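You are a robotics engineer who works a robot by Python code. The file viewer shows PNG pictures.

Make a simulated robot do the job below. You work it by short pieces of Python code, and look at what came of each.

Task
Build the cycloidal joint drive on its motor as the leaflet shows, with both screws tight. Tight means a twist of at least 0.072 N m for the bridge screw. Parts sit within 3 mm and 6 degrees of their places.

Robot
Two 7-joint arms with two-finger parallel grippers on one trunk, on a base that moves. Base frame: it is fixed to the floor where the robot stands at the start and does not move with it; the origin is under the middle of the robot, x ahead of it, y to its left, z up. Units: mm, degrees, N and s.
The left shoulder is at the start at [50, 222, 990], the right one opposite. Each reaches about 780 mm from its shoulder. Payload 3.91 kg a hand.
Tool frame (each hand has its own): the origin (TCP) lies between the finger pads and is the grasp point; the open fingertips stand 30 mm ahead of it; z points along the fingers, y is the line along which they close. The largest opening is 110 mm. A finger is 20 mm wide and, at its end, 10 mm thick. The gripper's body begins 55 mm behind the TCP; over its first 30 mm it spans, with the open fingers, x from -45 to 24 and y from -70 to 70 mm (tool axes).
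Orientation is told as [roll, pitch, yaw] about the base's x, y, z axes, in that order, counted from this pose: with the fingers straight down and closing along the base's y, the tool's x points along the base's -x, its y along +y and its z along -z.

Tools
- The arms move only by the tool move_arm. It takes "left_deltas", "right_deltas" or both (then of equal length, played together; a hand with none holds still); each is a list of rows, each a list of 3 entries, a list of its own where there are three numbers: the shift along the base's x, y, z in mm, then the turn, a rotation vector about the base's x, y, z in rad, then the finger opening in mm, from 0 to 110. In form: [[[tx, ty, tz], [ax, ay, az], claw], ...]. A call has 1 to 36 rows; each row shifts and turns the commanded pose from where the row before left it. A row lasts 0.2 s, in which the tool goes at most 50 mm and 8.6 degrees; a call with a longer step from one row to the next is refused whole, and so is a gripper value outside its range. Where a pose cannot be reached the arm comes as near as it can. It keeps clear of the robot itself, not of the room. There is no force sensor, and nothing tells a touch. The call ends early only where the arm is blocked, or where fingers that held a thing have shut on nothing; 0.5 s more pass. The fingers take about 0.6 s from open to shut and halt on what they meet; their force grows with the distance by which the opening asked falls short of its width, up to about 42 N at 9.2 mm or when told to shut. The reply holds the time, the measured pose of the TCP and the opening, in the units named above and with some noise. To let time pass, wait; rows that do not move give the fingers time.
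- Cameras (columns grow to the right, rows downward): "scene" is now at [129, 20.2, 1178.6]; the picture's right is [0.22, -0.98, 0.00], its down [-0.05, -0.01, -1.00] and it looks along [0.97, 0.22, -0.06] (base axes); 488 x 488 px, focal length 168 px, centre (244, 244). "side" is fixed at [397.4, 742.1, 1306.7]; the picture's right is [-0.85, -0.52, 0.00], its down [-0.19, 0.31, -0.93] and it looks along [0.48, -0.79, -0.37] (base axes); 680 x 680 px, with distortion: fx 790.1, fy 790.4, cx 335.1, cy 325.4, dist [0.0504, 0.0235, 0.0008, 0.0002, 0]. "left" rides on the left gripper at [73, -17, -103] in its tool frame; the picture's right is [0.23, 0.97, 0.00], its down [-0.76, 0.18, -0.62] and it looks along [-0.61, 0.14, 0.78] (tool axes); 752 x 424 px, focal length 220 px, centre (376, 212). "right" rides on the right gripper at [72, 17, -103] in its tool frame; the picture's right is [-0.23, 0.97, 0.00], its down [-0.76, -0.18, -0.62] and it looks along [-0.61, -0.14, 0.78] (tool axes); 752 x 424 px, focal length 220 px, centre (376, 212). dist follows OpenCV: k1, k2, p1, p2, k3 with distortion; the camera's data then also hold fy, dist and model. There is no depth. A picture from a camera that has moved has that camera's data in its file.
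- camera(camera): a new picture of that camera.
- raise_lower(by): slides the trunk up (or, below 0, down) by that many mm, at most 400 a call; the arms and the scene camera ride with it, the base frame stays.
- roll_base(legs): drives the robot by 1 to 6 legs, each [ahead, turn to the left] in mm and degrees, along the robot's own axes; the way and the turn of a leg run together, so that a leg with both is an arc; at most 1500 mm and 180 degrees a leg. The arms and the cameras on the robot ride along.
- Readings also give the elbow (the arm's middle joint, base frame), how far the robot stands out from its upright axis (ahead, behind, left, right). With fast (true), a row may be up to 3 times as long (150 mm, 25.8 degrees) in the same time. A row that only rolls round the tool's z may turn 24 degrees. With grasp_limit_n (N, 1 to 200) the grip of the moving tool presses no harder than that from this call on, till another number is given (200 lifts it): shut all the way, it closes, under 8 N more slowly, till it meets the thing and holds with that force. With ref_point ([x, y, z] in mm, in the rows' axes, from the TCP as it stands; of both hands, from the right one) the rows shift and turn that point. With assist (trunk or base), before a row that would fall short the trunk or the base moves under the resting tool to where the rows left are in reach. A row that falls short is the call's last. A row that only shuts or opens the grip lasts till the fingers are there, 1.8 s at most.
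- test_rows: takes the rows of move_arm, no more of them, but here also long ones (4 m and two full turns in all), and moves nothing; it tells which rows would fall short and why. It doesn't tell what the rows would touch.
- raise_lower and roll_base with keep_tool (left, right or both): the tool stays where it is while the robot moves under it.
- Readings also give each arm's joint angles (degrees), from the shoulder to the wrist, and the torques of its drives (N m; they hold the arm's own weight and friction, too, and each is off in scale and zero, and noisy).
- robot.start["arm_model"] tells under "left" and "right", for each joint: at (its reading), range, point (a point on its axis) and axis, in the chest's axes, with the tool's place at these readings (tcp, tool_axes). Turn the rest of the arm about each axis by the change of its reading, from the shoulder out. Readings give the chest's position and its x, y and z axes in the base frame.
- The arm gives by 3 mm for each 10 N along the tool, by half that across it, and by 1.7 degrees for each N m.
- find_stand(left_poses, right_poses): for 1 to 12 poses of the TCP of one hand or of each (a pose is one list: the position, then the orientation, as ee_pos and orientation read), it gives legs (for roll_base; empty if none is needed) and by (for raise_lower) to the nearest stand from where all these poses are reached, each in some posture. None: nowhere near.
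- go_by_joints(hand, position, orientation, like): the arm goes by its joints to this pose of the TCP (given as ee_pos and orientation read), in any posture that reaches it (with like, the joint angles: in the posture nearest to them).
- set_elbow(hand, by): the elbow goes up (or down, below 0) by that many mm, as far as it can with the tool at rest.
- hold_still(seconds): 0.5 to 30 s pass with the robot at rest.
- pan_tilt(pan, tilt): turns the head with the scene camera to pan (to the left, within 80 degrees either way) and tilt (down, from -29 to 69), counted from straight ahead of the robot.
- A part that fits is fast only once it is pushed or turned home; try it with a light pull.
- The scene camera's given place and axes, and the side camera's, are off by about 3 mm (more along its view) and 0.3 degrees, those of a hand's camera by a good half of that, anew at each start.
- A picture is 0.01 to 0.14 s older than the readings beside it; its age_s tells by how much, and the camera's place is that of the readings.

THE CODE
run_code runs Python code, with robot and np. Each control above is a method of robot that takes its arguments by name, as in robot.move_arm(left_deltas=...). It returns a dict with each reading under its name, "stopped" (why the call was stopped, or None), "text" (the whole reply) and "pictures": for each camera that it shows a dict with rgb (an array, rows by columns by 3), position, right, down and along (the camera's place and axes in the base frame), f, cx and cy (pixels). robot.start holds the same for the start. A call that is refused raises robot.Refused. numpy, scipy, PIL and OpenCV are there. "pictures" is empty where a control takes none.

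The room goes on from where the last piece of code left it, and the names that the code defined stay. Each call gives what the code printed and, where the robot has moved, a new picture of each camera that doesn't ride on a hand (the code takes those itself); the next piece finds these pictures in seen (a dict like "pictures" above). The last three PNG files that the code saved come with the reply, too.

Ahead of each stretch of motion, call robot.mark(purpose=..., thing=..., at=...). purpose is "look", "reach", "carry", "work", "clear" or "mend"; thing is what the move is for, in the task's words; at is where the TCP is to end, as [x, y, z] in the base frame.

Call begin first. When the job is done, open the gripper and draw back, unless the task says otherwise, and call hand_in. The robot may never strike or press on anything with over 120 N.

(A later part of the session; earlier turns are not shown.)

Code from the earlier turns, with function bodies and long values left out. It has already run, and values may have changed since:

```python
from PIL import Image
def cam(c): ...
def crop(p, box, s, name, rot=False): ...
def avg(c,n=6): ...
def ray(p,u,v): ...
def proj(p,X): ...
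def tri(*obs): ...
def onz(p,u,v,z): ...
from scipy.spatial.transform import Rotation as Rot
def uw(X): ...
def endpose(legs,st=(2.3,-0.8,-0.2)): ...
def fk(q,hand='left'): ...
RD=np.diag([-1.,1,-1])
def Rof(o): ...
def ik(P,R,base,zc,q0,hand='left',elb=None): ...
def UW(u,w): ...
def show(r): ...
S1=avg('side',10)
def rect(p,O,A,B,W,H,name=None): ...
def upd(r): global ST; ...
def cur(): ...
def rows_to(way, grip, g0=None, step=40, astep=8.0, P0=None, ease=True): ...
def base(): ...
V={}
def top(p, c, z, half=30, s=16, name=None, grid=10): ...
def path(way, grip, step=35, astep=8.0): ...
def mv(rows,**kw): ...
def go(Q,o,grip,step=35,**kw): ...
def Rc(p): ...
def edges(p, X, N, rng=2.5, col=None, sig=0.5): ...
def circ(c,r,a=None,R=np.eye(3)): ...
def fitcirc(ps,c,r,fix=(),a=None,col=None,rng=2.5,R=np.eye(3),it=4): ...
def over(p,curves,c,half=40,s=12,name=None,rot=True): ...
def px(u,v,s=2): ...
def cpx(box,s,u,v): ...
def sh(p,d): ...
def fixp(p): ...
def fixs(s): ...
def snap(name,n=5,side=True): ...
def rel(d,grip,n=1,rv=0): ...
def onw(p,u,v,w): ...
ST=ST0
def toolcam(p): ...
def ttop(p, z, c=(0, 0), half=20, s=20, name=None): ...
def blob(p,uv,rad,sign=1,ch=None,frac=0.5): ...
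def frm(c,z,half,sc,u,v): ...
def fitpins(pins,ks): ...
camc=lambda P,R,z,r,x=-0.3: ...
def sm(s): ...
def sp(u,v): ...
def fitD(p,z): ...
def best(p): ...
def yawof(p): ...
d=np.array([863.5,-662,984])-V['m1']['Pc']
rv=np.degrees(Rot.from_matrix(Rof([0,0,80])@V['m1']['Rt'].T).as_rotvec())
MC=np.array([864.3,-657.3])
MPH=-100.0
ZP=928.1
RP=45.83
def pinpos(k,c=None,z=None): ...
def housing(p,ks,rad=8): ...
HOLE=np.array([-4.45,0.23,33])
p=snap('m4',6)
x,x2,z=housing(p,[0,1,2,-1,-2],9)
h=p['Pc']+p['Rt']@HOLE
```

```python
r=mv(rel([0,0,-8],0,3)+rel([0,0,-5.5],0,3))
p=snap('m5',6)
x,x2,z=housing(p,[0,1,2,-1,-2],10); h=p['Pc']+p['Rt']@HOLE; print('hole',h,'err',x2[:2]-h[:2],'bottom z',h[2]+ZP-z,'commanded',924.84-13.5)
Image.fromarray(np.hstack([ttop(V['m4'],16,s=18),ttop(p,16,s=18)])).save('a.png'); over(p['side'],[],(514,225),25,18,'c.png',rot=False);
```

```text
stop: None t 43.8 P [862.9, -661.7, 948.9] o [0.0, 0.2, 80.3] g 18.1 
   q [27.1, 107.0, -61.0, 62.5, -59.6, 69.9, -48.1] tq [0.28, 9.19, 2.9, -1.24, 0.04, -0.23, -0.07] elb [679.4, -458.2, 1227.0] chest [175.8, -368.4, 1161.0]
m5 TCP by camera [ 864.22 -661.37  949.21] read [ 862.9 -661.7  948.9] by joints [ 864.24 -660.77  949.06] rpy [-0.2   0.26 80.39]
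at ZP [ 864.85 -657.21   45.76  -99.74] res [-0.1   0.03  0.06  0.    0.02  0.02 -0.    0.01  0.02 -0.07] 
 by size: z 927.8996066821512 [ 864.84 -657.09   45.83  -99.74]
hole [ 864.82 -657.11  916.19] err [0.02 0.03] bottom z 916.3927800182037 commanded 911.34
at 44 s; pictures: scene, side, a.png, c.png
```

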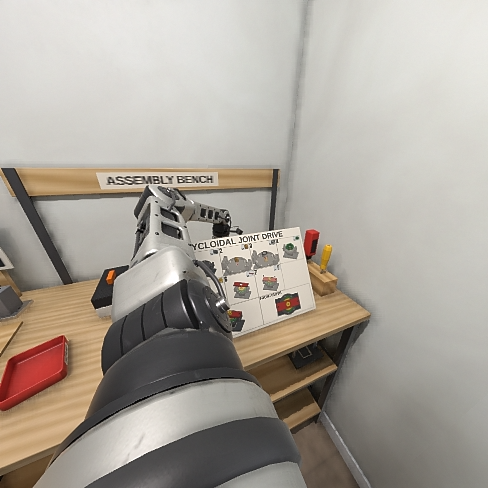

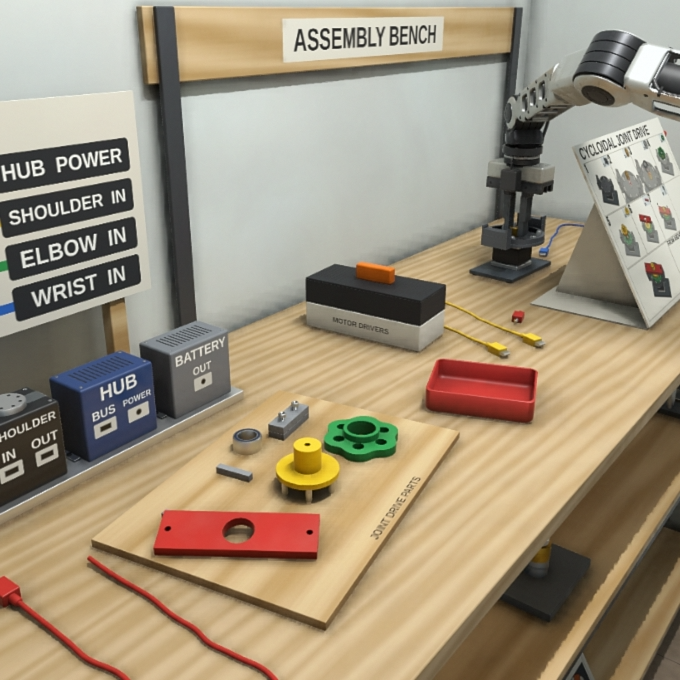

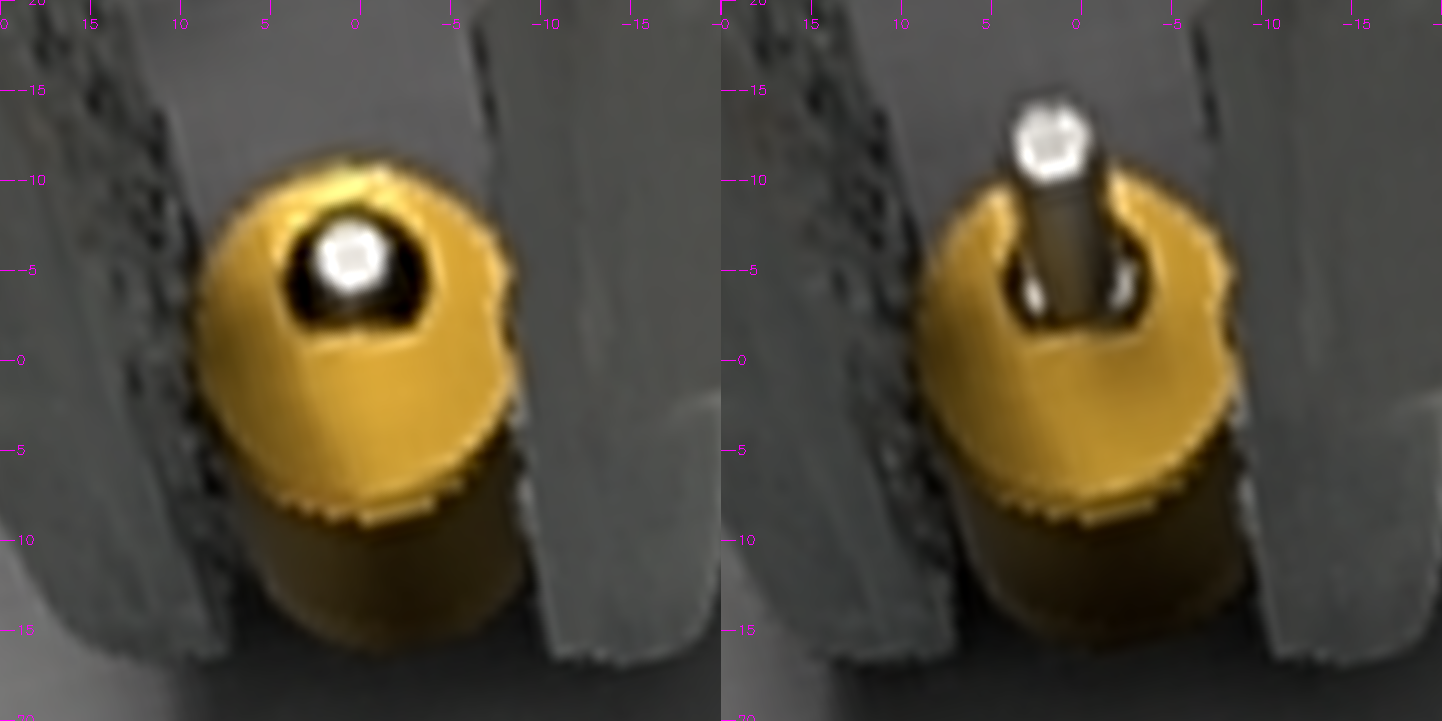

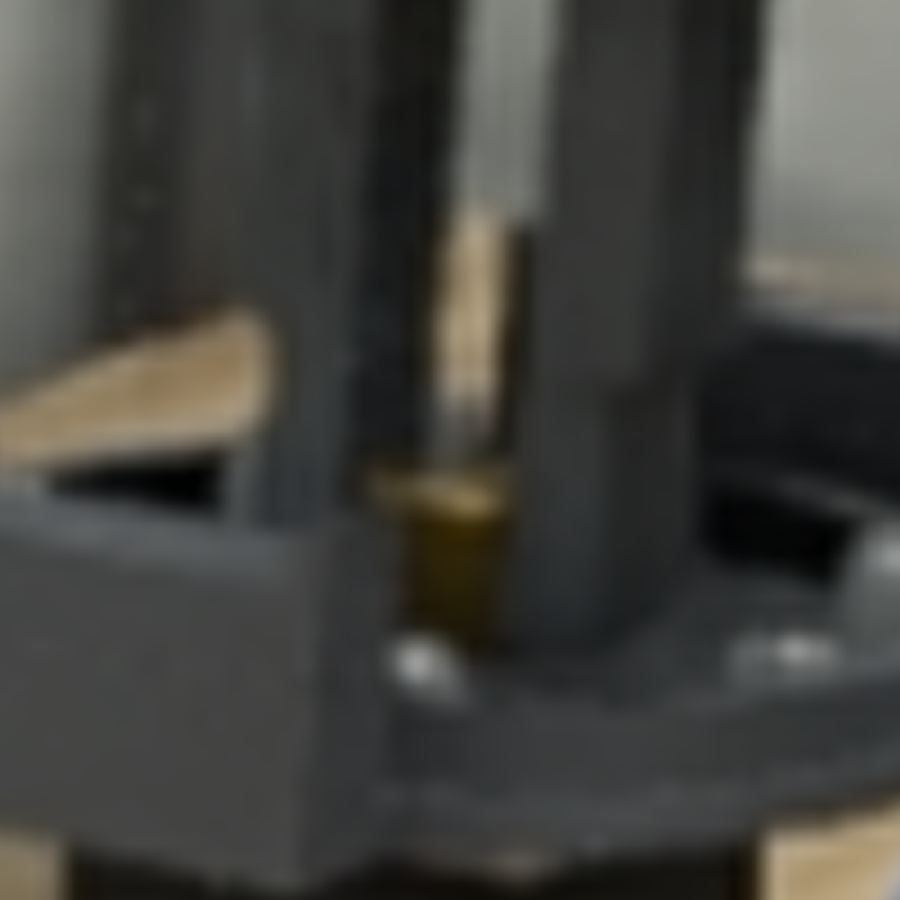

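```python
def force(st,st0):
    q=np.array(st['left_joint angles']); a,R,pts,axs=fk(q); J=np.cross(axs,(a-pts)/1000)
    d=np.array(st['left_joint torques'])-st0['left_joint torques']; w=1/np.array([.5,.5,.3,.3,.08,.08,.08])
    return -np.array(st['chest axes']).T@np.linalg.lstsq(J*w[:,None],d*w,rcond=None)[0]
print('press',force(ST,V['m4']['st']))
r=mv(rel([0,0,6.8],0,3))
p=snap('m6',6)
x,x2,z=housing(p,[0,1,2,-1,-2],10); h=p['Pc']+p['Rt']@HOLE; print('hole',h,'err',x2[:2]-h[:2],'bottom z',h[2]+ZP-z,'commanded',924.84-13.5+6.8,'F',force(ST,V['m4']['st']))
Image.fromarray(np.hstack([ttop(V['m5'],16,s=18),ttop(p,16,s=18)])).save('a.png')
```

```text
press [-1.26  0.95  9.4 ]
stop: None t 44.7 P [863.5, -661.7, 950.8] o [0.2, -0.1, 80.3] g 18.1 
   q [27.0, 107.2, -60.5, 62.6, -59.8, 70.4, -48.0] tq [1.56, 13.61, 5.93, -1.41, 0.34, -0.03, -0.02] elb [682.0, -457.1, 1224.4] chest [176.8, -368.5, 1159.8]
m6 TCP by camera [ 863.95 -661.61  951.33] read [ 863.5 -661.7  950.8] by joints [ 864.52 -660.9   949.89] rpy [ 0.16  0.01 80.32]
at ZP [ 864.53 -656.79   46.1   -99.83] res [-0.04  0.07  0.08 -0.04 -0.02 -0.02  0.04  0.02 -0.06 -0.02] 
 by size: z 928.8283906702961 [ 864.54 -657.25   45.83  -99.83]
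hole [ 864.38 -657.17  918.33] err [ 0.16 -0.08] bottom z 917.603547985251 commanded 918.14 F [ 1.09  1.41 -1.67]
at 45 s; pictures: scene, side, a.png
```

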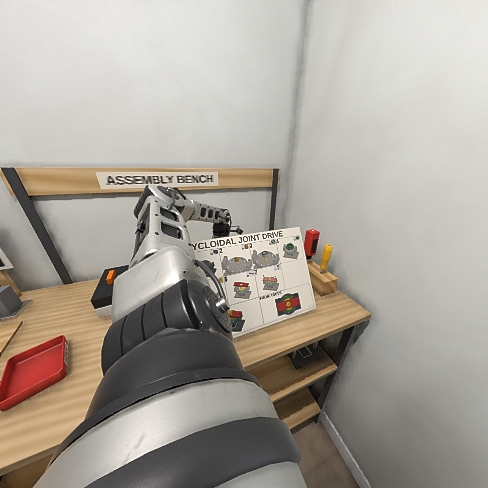

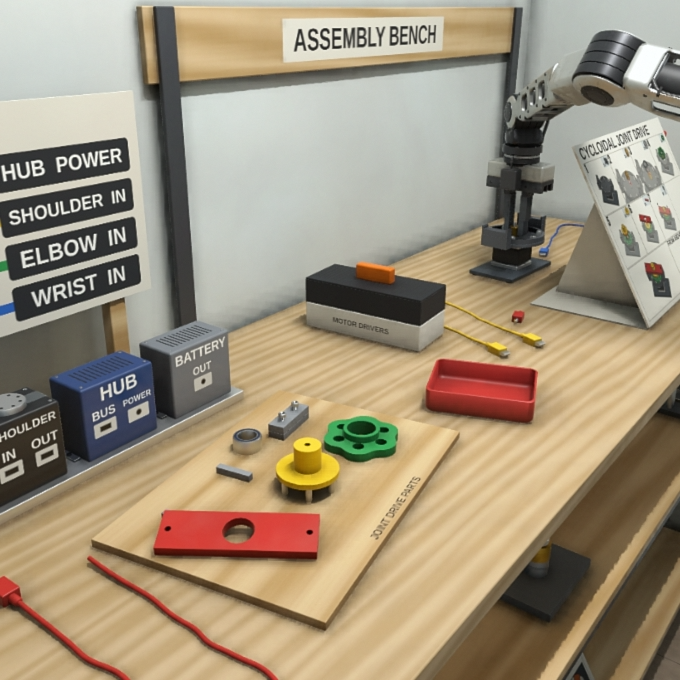

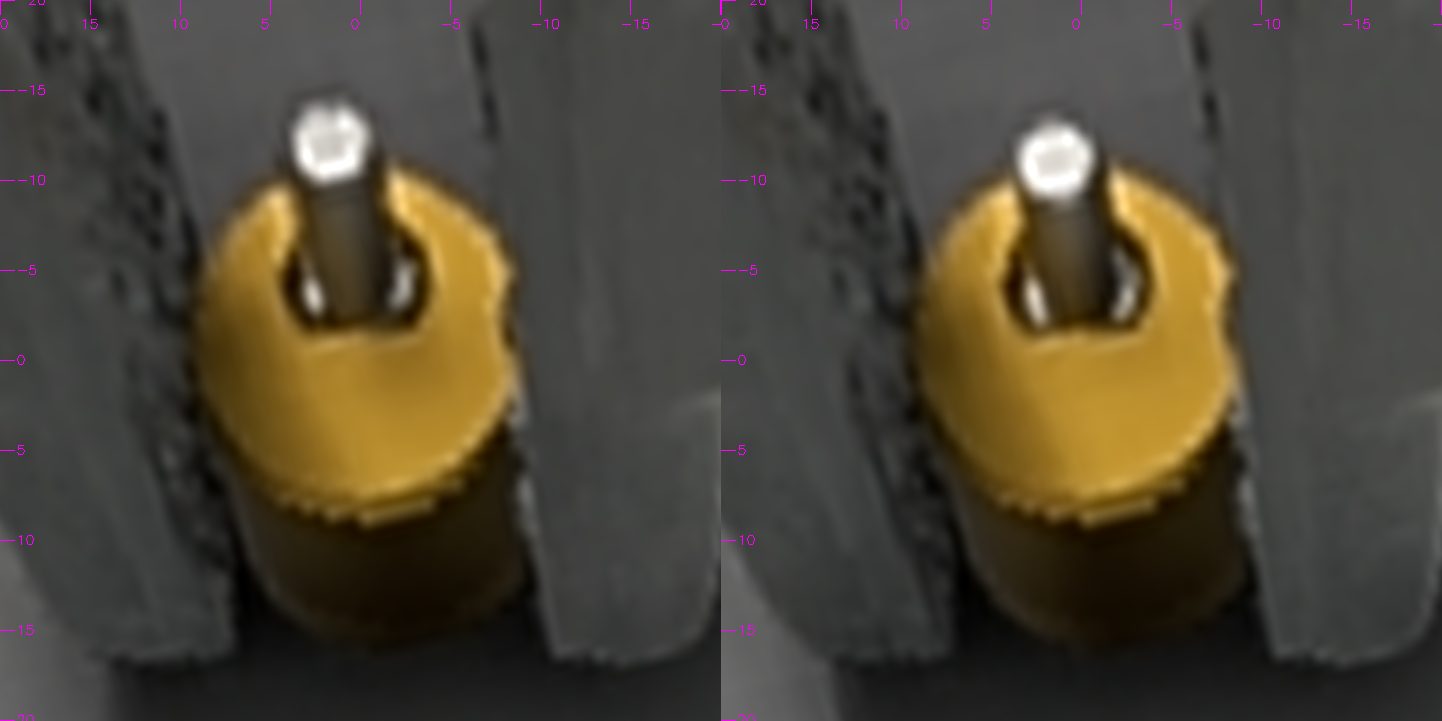

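```python
r=mv(rel([0,0,-14.5],0,6),grasp_limit_n=28)
p=snap('m7',6)
x,x2,z=housing(p,[0,1,2,-1,-2],10); h=p['Pc']+p['Rt']@HOLE; print('hole',h,'err',x2[:2]-h[:2],'bottom z',h[2]+ZP-z,'F',force(ST,V['m4']['st']))
r=mv(rel([0,0,15.5],0,5))
p=snap('m8',6)
x,x2,z=housing(p,[0,1,2,-1,-2],10); h=p['Pc']+p['Rt']@HOLE; print('hole',h,'err',x2[:2]-h[:2],'bottom z',h[2]+ZP-z,'F',force(ST,V['m4']['st']))
Image.fromarray(np.hstack([ttop(V['m7'],16,s=18),ttop(p,16,s=18)])).save('a.png')
```

```text
stop: None t 46.2 P [863.0, -660.7, 947.9] o [-0.1, 0.2, 80.4] g 18.1 
   q [26.9, 106.7, -61.1, 62.2, -59.5, 69.5, -48.2] tq [-0.98, 6.23, 1.45, -0.01, -0.19, -0.34, -0.08] elb [683.6, -458.9, 1227.1] chest [174.7, -368.0, 1160.5]
m7 TCP by camera [ 863.61 -661.49  947.46] read [ 863.  -660.7  947.9] by joints [ 864.3  -660.92  947.02] rpy [-0.17  0.39 80.49]
at ZP [ 864.29 -657.37   45.78  -99.86] res [-0.02  0.    0.02 -0.01 -0.01 -0.    0.03  0.   -0.02  0.  ] 
 by size: z 927.9558630003143 [ 864.29 -657.28   45.83  -99.86]
hole [ 864.18 -657.31  914.43] err [0.11 0.02] bottom z 914.5710858317099 F [-2.33  0.9  16.98]
stop: None t 47.5 P [864.3, -661.2, 951.5] o [0.2, -0.1, 80.3] g 17.9 
   q [26.8, 107.4, -60.3, 62.6, -59.7, 70.5, -48.1] tq [1.7, 13.59, 5.21, -1.67, 0.1, 0.22, -0.06] elb [680.3, -454.5, 1228.6] chest [177.8, -369.0, 1161.6]
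m8 TCP by camera [ 864.28 -662.13  951.72] read [ 864.3 -661.2  951.5] by joints [ 865.94 -661.26  953.55] rpy [ 0.11  0.01 80.37]
at ZP [ 864.89 -658.09   45.67  -99.76] res [-0.02  0.06  0.02 -0.04  0.02  0.02 -0.02  0.02 -0.01 -0.06] 
 by size: z 927.6557291465735 [ 864.88 -657.82   45.83  -99.76]
hole [ 864.74 -657.7   918.72] err [ 0.14 -0.11] bottom z 919.1633908393189 F [ 0.86 -0.37 -1.24]
at 48 s; pictures: scene, side, a.png
```

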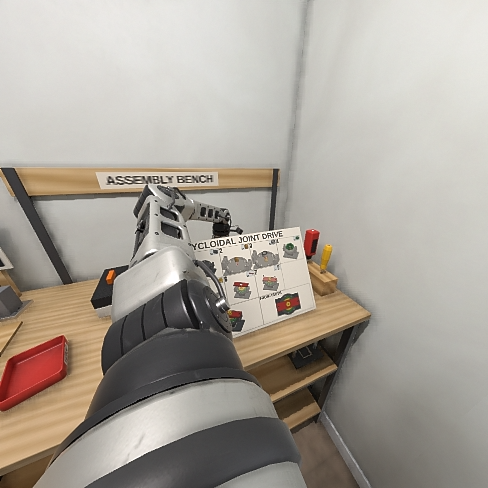

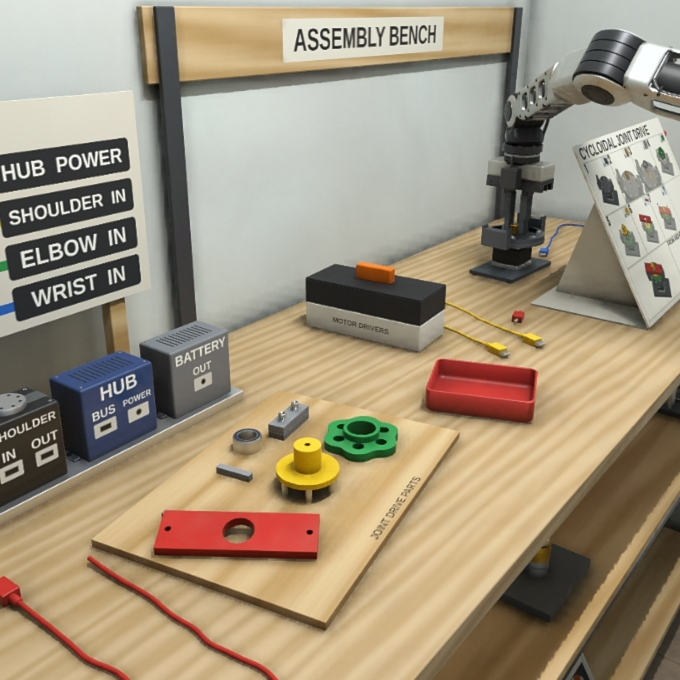

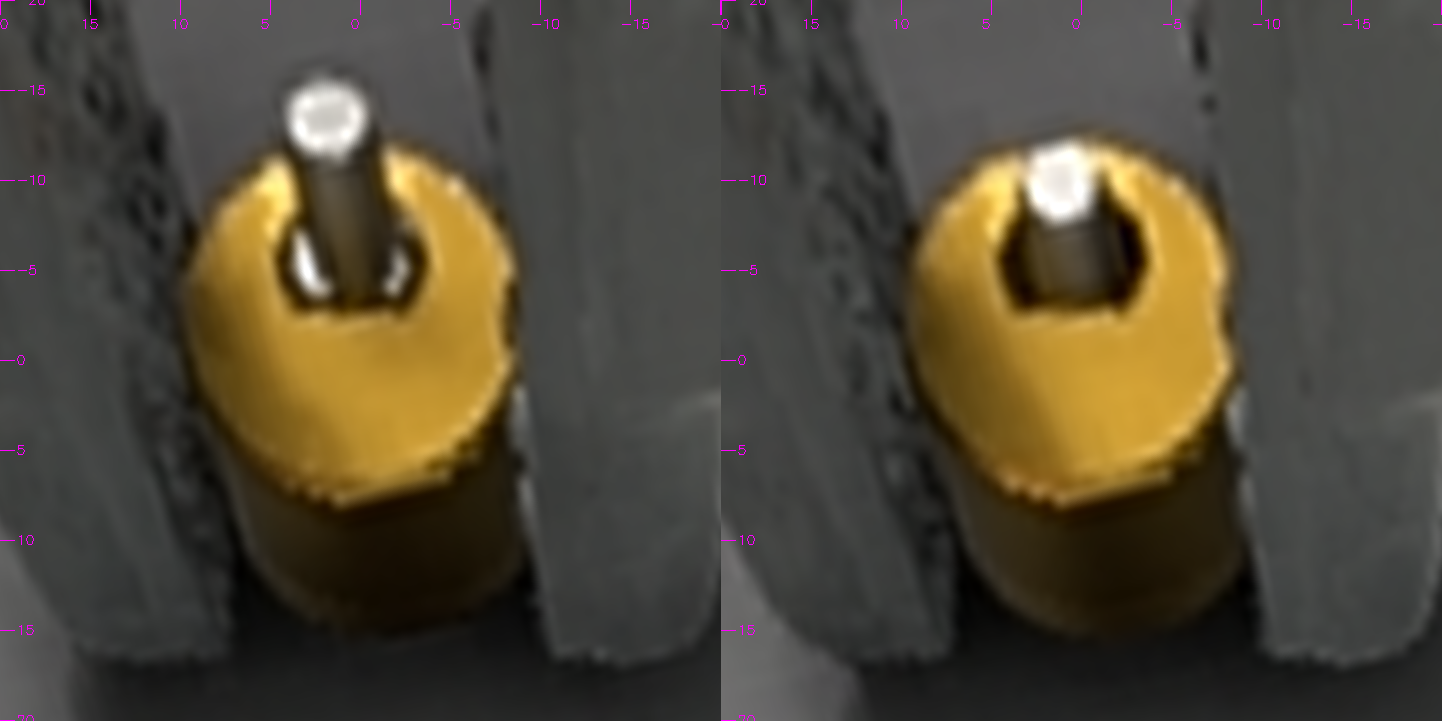

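```python
r=mv(rel([0,0,-6.5],0,3))
robot.mark(purpose='clear',thing='eccentric cam',at=[864,-662,1020])
r=mv(rel([0,0,0],30)+rel([0,0,35],44,2)+rel([0,0,40],44,1),grasp_limit_n=16)
p=snap('m9',6)
x,x2,z=housing(p,[0,1,-1],7)
top(p,[864,-660],933.4,25,18,'a.png'); over(p['side'],[],(514,225),25,18,'c.png',rot=False);
print(fitcirc([p],[864,-660.5,933],9.3,fix='z'))
```

```text
stop: None t 48.4 P [864.2, -661.9, 948.0] o [0.1, 0.0, 80.3] g 17.9 
   q [26.8, 107.0, -60.9, 62.5, -59.5, 69.8, -48.2] tq [0.99, 11.59, 3.9, -1.51, 0.05, -0.04, -0.06] elb [680.0, -458.1, 1230.5] chest [177.4, -368.8, 1161.8]
stop: None t 49.9 P [864.5, -662.4, 1020.2] o [-0.1, 0.1, 80.3] g 44.1 
   q [25.6, 112.3, -51.9, 62.1, -60.4, 79.3, -47.9] tq [1.38, 13.78, 4.97, -1.59, 0.11, 0.24, -0.1] elb [672.4, -448.1, 1253.5] chest [177.9, -369.1, 1161.7]
m9 TCP by camera [ 863.87 -661.46 1021.63] read [ 864.5 -662.4 1020.2] by joints [ 865.35 -661.74 1022.16] rpy [-0.16  0.1  80.33]
at ZP [ 865.05 -656.29   45.95  -99.88] res [-0.05  0.05  0.04 -0.01  0.01 -0.04] 
 by size: z 928.6212462275464 [ 865.05 -656.5    45.83  -99.88]
(array([ 864.61, -659.14,  933.  ,    9.32]), np.float64(0.2623244925946373))
at 50 s; pictures: scene, side, a.png, c.png
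```

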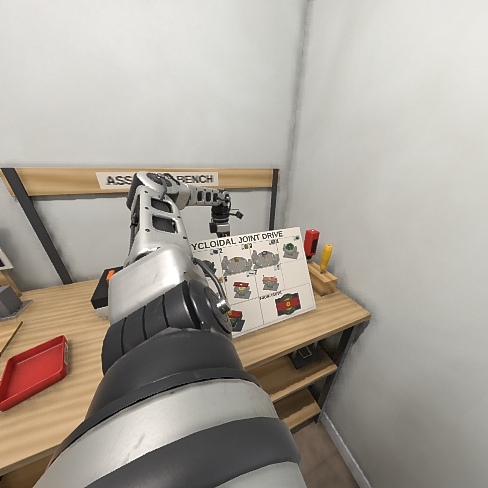

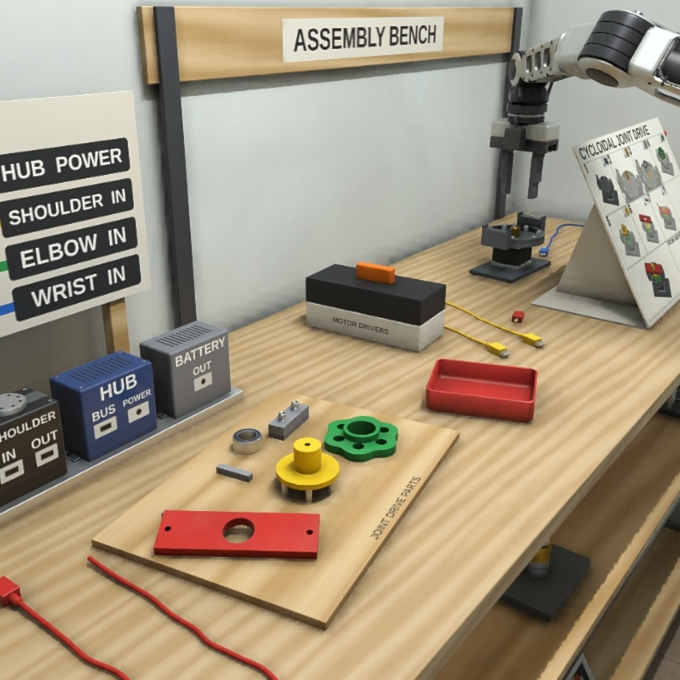

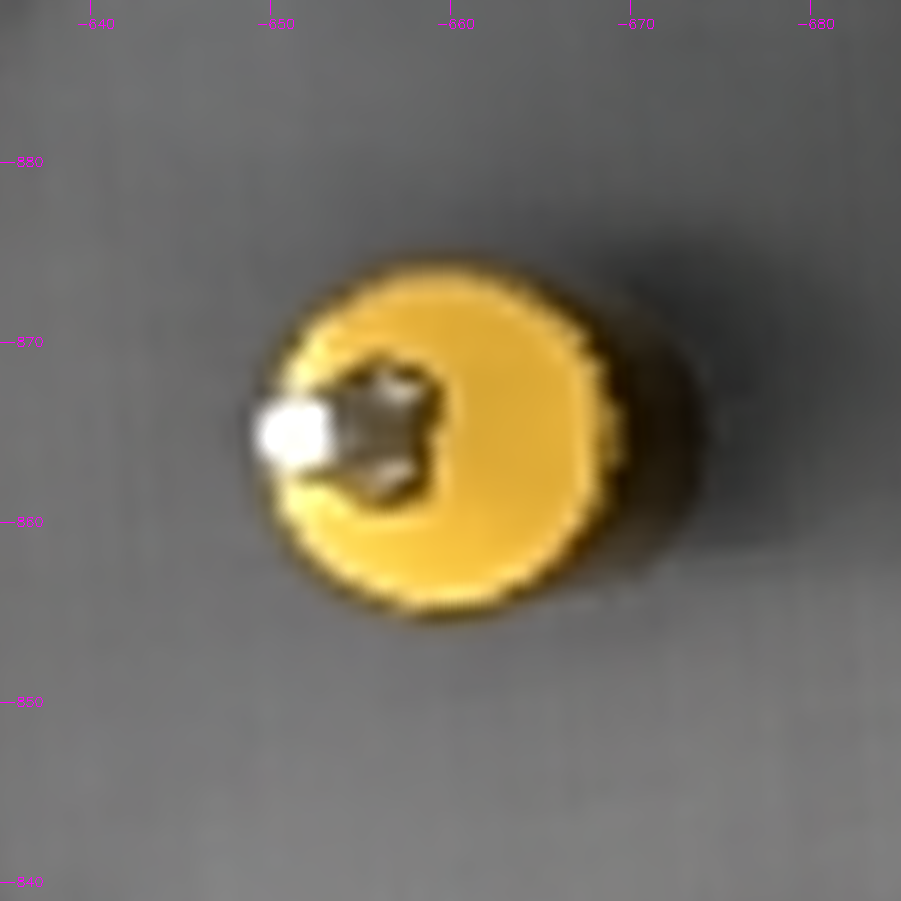

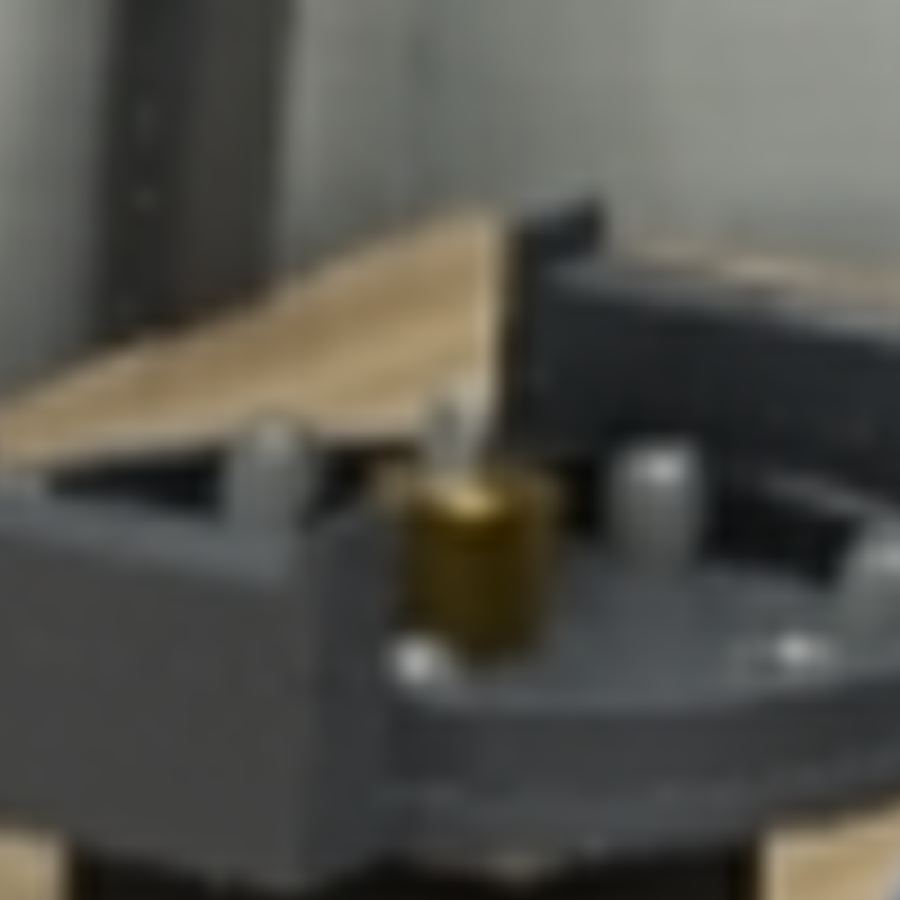

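```python
MC=np.array([864.8,-657.0]); MPH=-99.87
robot.mark(purpose='reach',thing='bearing',at=[879.7,143,890])
r=upd(robot.roll_base(legs=[[-675,0]])); show(r); print(uw(r['robot x, y, heading']),uw(r['left_ee_pos']))
rows=path([([880,143,935],80),([879.7,143,911],80)],44); print(robot.test_rows(left_deltas=rows)['text'])
r=mv(rows)
p=snap('b1')
print(fitcirc([p,S1],[879.7,143,874.4],14.2,col=[1,1,1],rng=2.5))
top(p,[880,143],874.4,35,14,'a.png'); over(p['side'],[],(247,425),50,8,'b.png',rot=False);
```

```text
stopped None t 53.5
  left_ee_pos [944.7, 6.2, 1021.5]
  left_orientation [0.0, 0.1, 80.1]
  left_gripper_width 44.1
  left_joint angles [25.7, 112.3, -52.0, 62.1, -60.4, 79.3, -47.9]
  left_joint torques [1.09, 13.07, 5.15, -1.75, 0.04, 0.13, -0.04]
  left_elbow [757.8, 219.8, 1252.1]
  robot x, y, heading [258.6, 303.1, -97.2]
  chest position [258.6, 302.5, 1161.0]
[222.63 330.43] [937.93 113.1 ]
every row is in reach
stop: None t 55.1 P [880.5, 141.3, 911.0] o [0.1, 0.1, 80.1] g 44.1 
   q [40.4, 128.3, -93.0, 96.6, -57.1, 47.1, -48.7] tq [-3.14, 10.03, 4.64, -1.67, 0.01, 0.24, -0.01] elb [731.7, 302.1, 1288.8] chest [259.1, 300.1, 1161.1]
b1 TCP by camera [879.62 139.96 911.03] read [880.5 141.3 911. ] by joints [879.8  140.19 910.85] rpy [ 0.14  0.1  79.97]
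(array([877.97, 142.2 , 874.63,  14.29]), np.float64(0.46870072888970016))
at 55 s; pictures: scene, side, a.png, b.png
```

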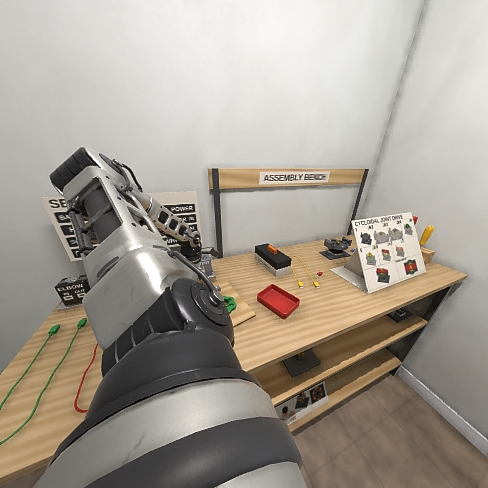

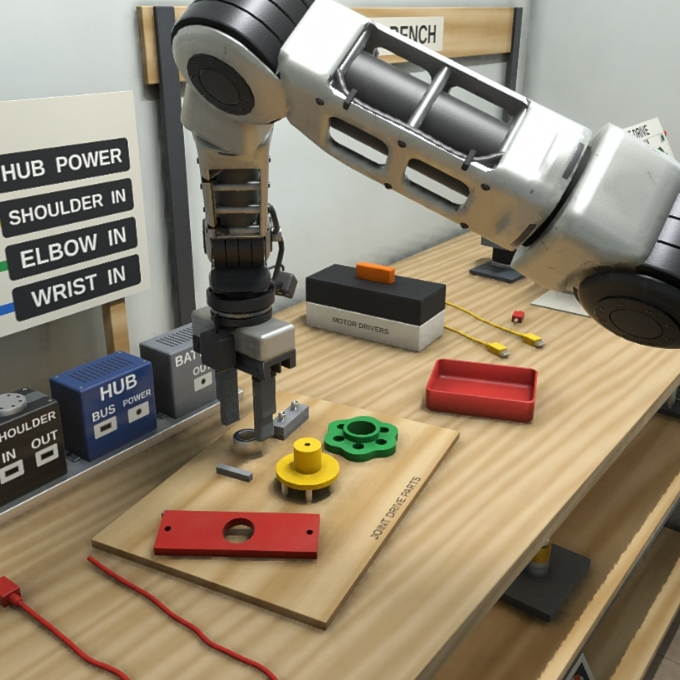

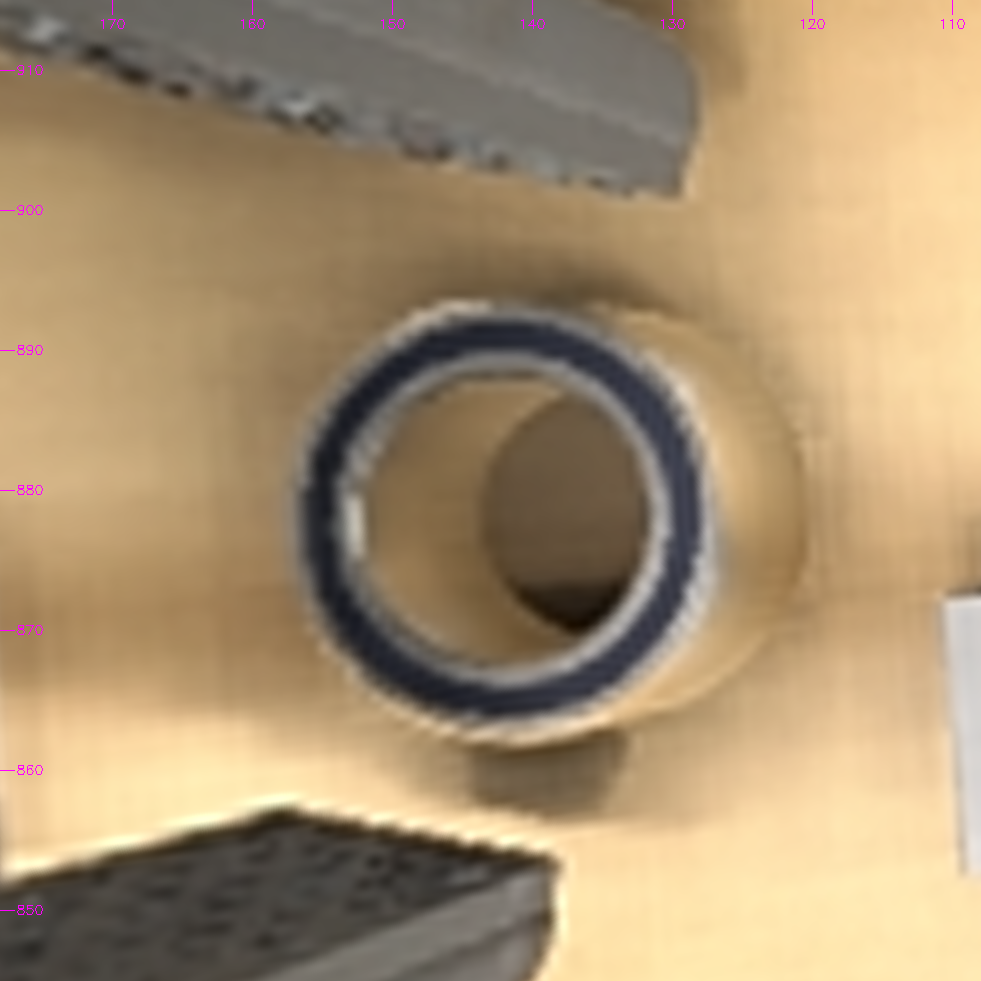

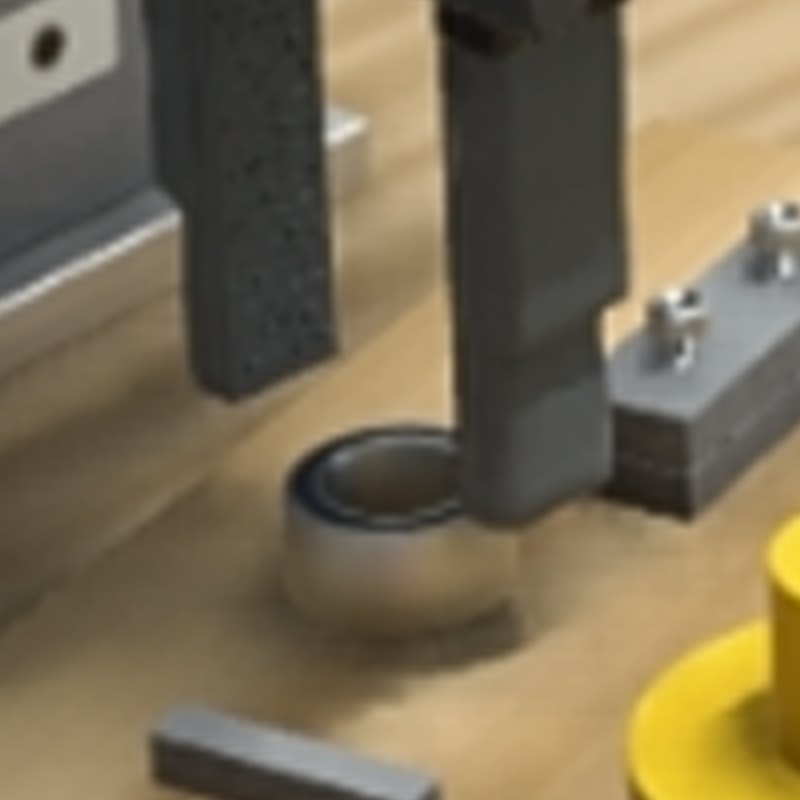

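```python
x,e=fitcirc([p],[878,142.1,874.4],14.2,fix='z',col=[1,1,1],rng=1.5); print(x,e)
d=x[:3]-p['Pc']
r=mv(rel([d[0],d[1],-6],42,1)+rel([0,0,-13.5],42,2)+rel([0,0,0],0),grasp_limit_n=16)
p=snap('b2')
robot.mark(purpose='carry',thing='bearing',at=[864.3,-660,949])
r=mv(rel([0,0,25],0,2))
p2=snap('b3')
for q in (p,p2): print(fitcirc([toolcam(q)],[0,0,17.2],14.25,fix='z',col=[1,1,1],rng=1.5),fitcirc([toolcam(q)],[0,0,17.2],11.8,fix='z',col=[-1,-1,-1],rng=1.5))
Image.fromarray(np.hstack([ttop(p,17.2,half=25,s=14),ttop(p2,17.2,half=25,s=14)])).save('a.png')
```

```text
[877.87 142.25 874.4   14.3 ] 0.2653365074427207
stop: None t 56.9 P [878.9, 143.8, 890.2] o [0.0, 0.1, 80.1] g 31.1 
   q [40.5, 126.3, -95.8, 96.5, -57.6, 43.8, -48.3] tq [-2.95, 9.64, 4.19, -1.4, 0.02, 0.15, -0.04] elb [733.1, 299.8, 1282.3] chest [259.0, 300.1, 1161.1]
b2 TCP by camera [878.89 143.73 891.22] read [878.9 143.8 890.2] by joints [877.53 143.54 891.1 ] rpy [-0.11  0.12 80.02]
stop: None t 57.9 P [877.9, 142.7, 915.9] o [0.0, 0.1, 80.1] g 31.0 
   q [39.9, 129.5, -92.6, 97.6, -56.7, 47.2, -48.9] tq [-2.33, 9.22, 4.23, -1.93, 0.01, 0.05, -0.06] elb [729.0, 304.6, 1292.8] chest [259.1, 300.1, 1161.1]
b3 TCP by camera [877.7  143.89 916.69] read [877.9 142.7 915.9] by joints [877.46 143.06 916.22] rpy [ 0.1   0.19 80.02]
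(array([ 0.29,  0.31, 17.2 , 14.25]), np.float64(0.13985811069235743)) (array([ 0.27,  0.32, 17.2 , 11.99]), np.float64(0.1806604854774317))
(array([ 0.04,  0.33, 17.2 , 14.44]), np.float64(0.32729016611288964)) (array([ 0.26,  0.33, 17.2 , 11.98]), np.float64(0.15205809070539053))
at 58 s; pictures: scene, side, a.png
```

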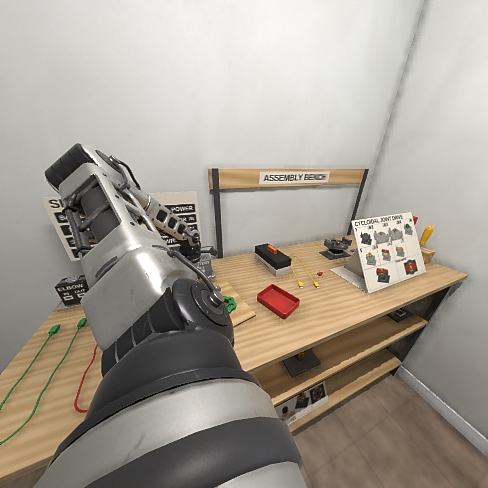

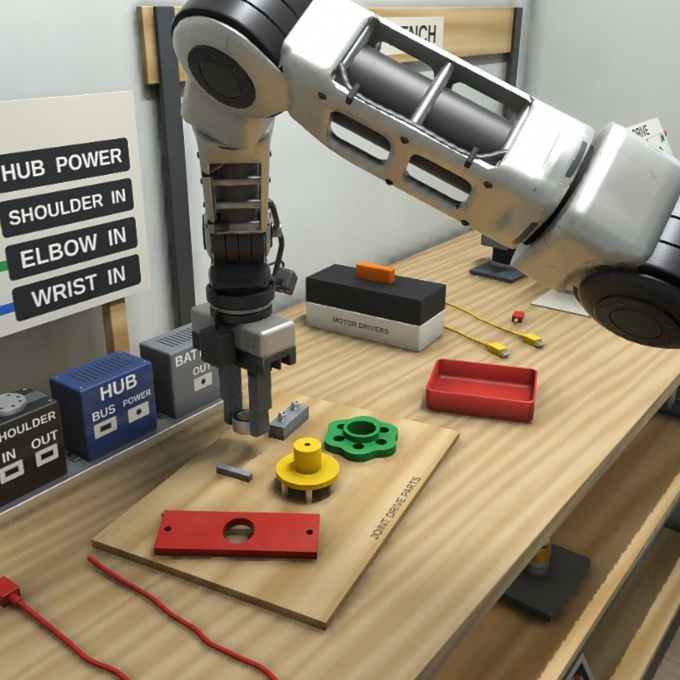

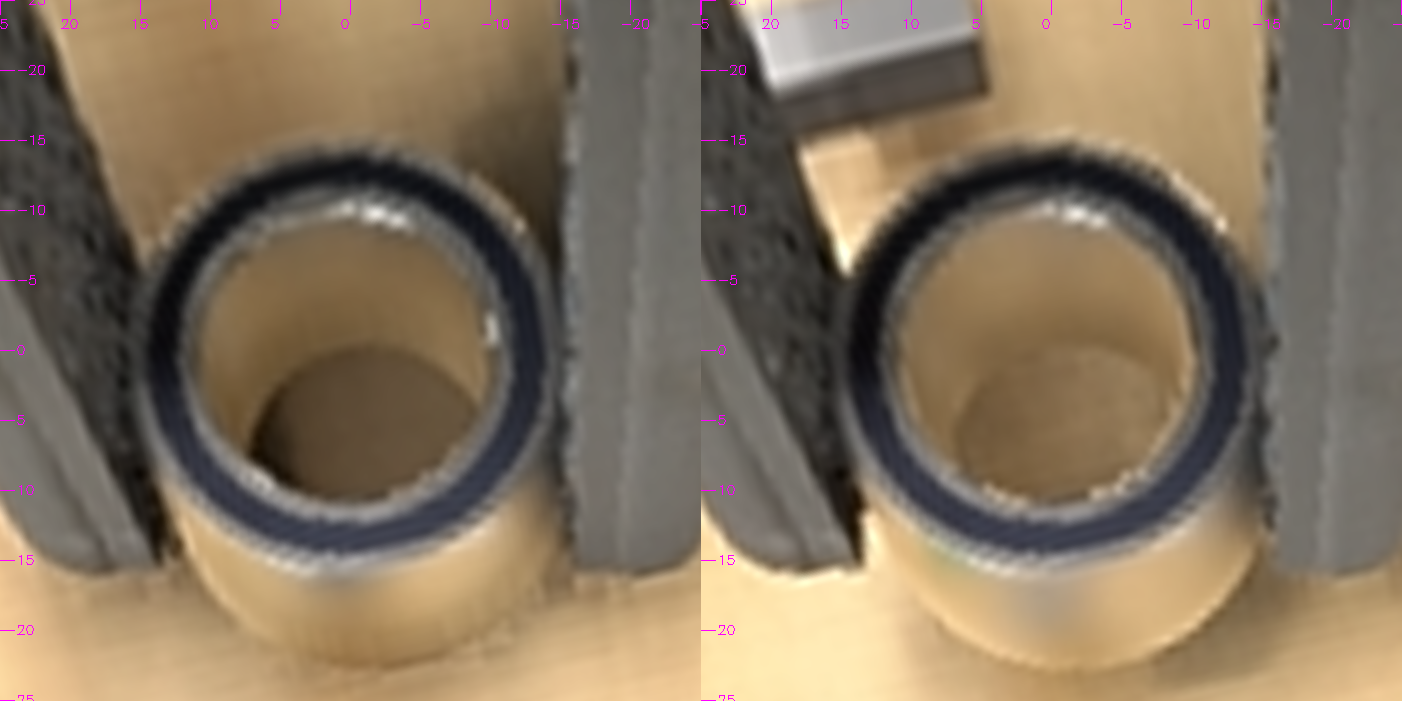

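```python
def bw(): return uw(ST['robot x, y, heading'])
def drive(w,hd=-96.6):
    r=upd(robot.roll_base(legs=[[float(bw()[1]-w),float(np.clip(hd-ST['robot x, y, heading'][2],-1.5,1.5))]]))
    print('drive',r['stopped'],r['robot x, y, heading'],bw(),'TCP',r['left_ee_pos'],r['left_orientation'],'g',r['left_gripper_width'],'elb',r['left_elbow']); return r
r=go([*UW(939,bw()[1]-219),1015],80,0,step=25)
drive(-344)
r=go([864.3,-660.1,984],80.1,0,step=12)
p=snap('b4',6)
ECC=3.1; ED=np.array([np.cos(np.radians(MPH)),np.sin(np.radians(MPH))])
def chk(p,tp,off,ks=[0,1,-1],rad=9):
    x,x2,z=housing(p,ks,rad); h=p['Pc']+p['Rt']@np.array(tp); err=x2[:2]+off-h[:2]; print('part',h,'err',err,'z',h[2]+ZP-z); return err,h[2]+ZP-z
BEAR=[0.27,0.32,33.5]
err,zb=chk(p,BEAR,ECC*ED)
print(fitcirc([toolcam(p)],[0,0,17.2],11.8,fix='z',col=[-1,-1,-1],rng=1.5))
top(p,[864,-662],ZP,75,7,'b.png'); over(p['side'],[],(514,220),25,18,'c.png',rot=False);
```

```text
stop: None t 60.0 P [945.5, -0.8, 1015.7] o [0.0, 0.0, 80.1] g 31.0 
   q [26.4, 110.3, -51.1, 61.1, -62.6, 79.9, -47.2] tq [1.79, 13.88, 5.08, -1.46, 0.12, 0.06, 0.01] elb [762.4, 216.4, 1243.2] chest [259.6, 301.2, 1162.6]
drive None [175.8, -364.9, -96.6] [ 215.98 -342.65] TCP [867.5, -657.3, 1015.5] [0.0, 0.2, 80.8] g 31.0 elb [678.9, -442.7, 1246.9]
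stop: None t 64.9 P [864.7, -659.3, 983.0] o [0.0, 0.1, 80.2] g 31.0 
   q [27.0, 108.6, -55.1, 62.7, -62.1, 75.2, -46.8] tq [1.16, 13.22, 5.26, -1.92, -0.01, 0.14, -0.1] elb [679.6, -447.5, 1239.0] chest [177.8, -364.2, 1161.2]
b4 TCP by camera [ 864.23 -660.66  984.76] read [ 864.7 -659.3  983. ] by joints [ 864.25 -660.63  982.86] rpy [-0.1   0.17 80.18]
at ZP [ 863.91 -657.03   46.3   -99.85] res [-0.01  0.04  0.01 -0.02 -0.01 -0.02] 
 by size: z 929.7161147916736 [ 863.94 -657.81   45.83  -99.85]
part [ 863.91 -660.98  951.26] err [-0.5   0.12] z 949.6411841494769
(array([ 0.25,  0.35, 17.2 , 12.04]), np.float64(0.09454265703838097))
at 65 s; pictures: scene, side, b.png, c.png
```

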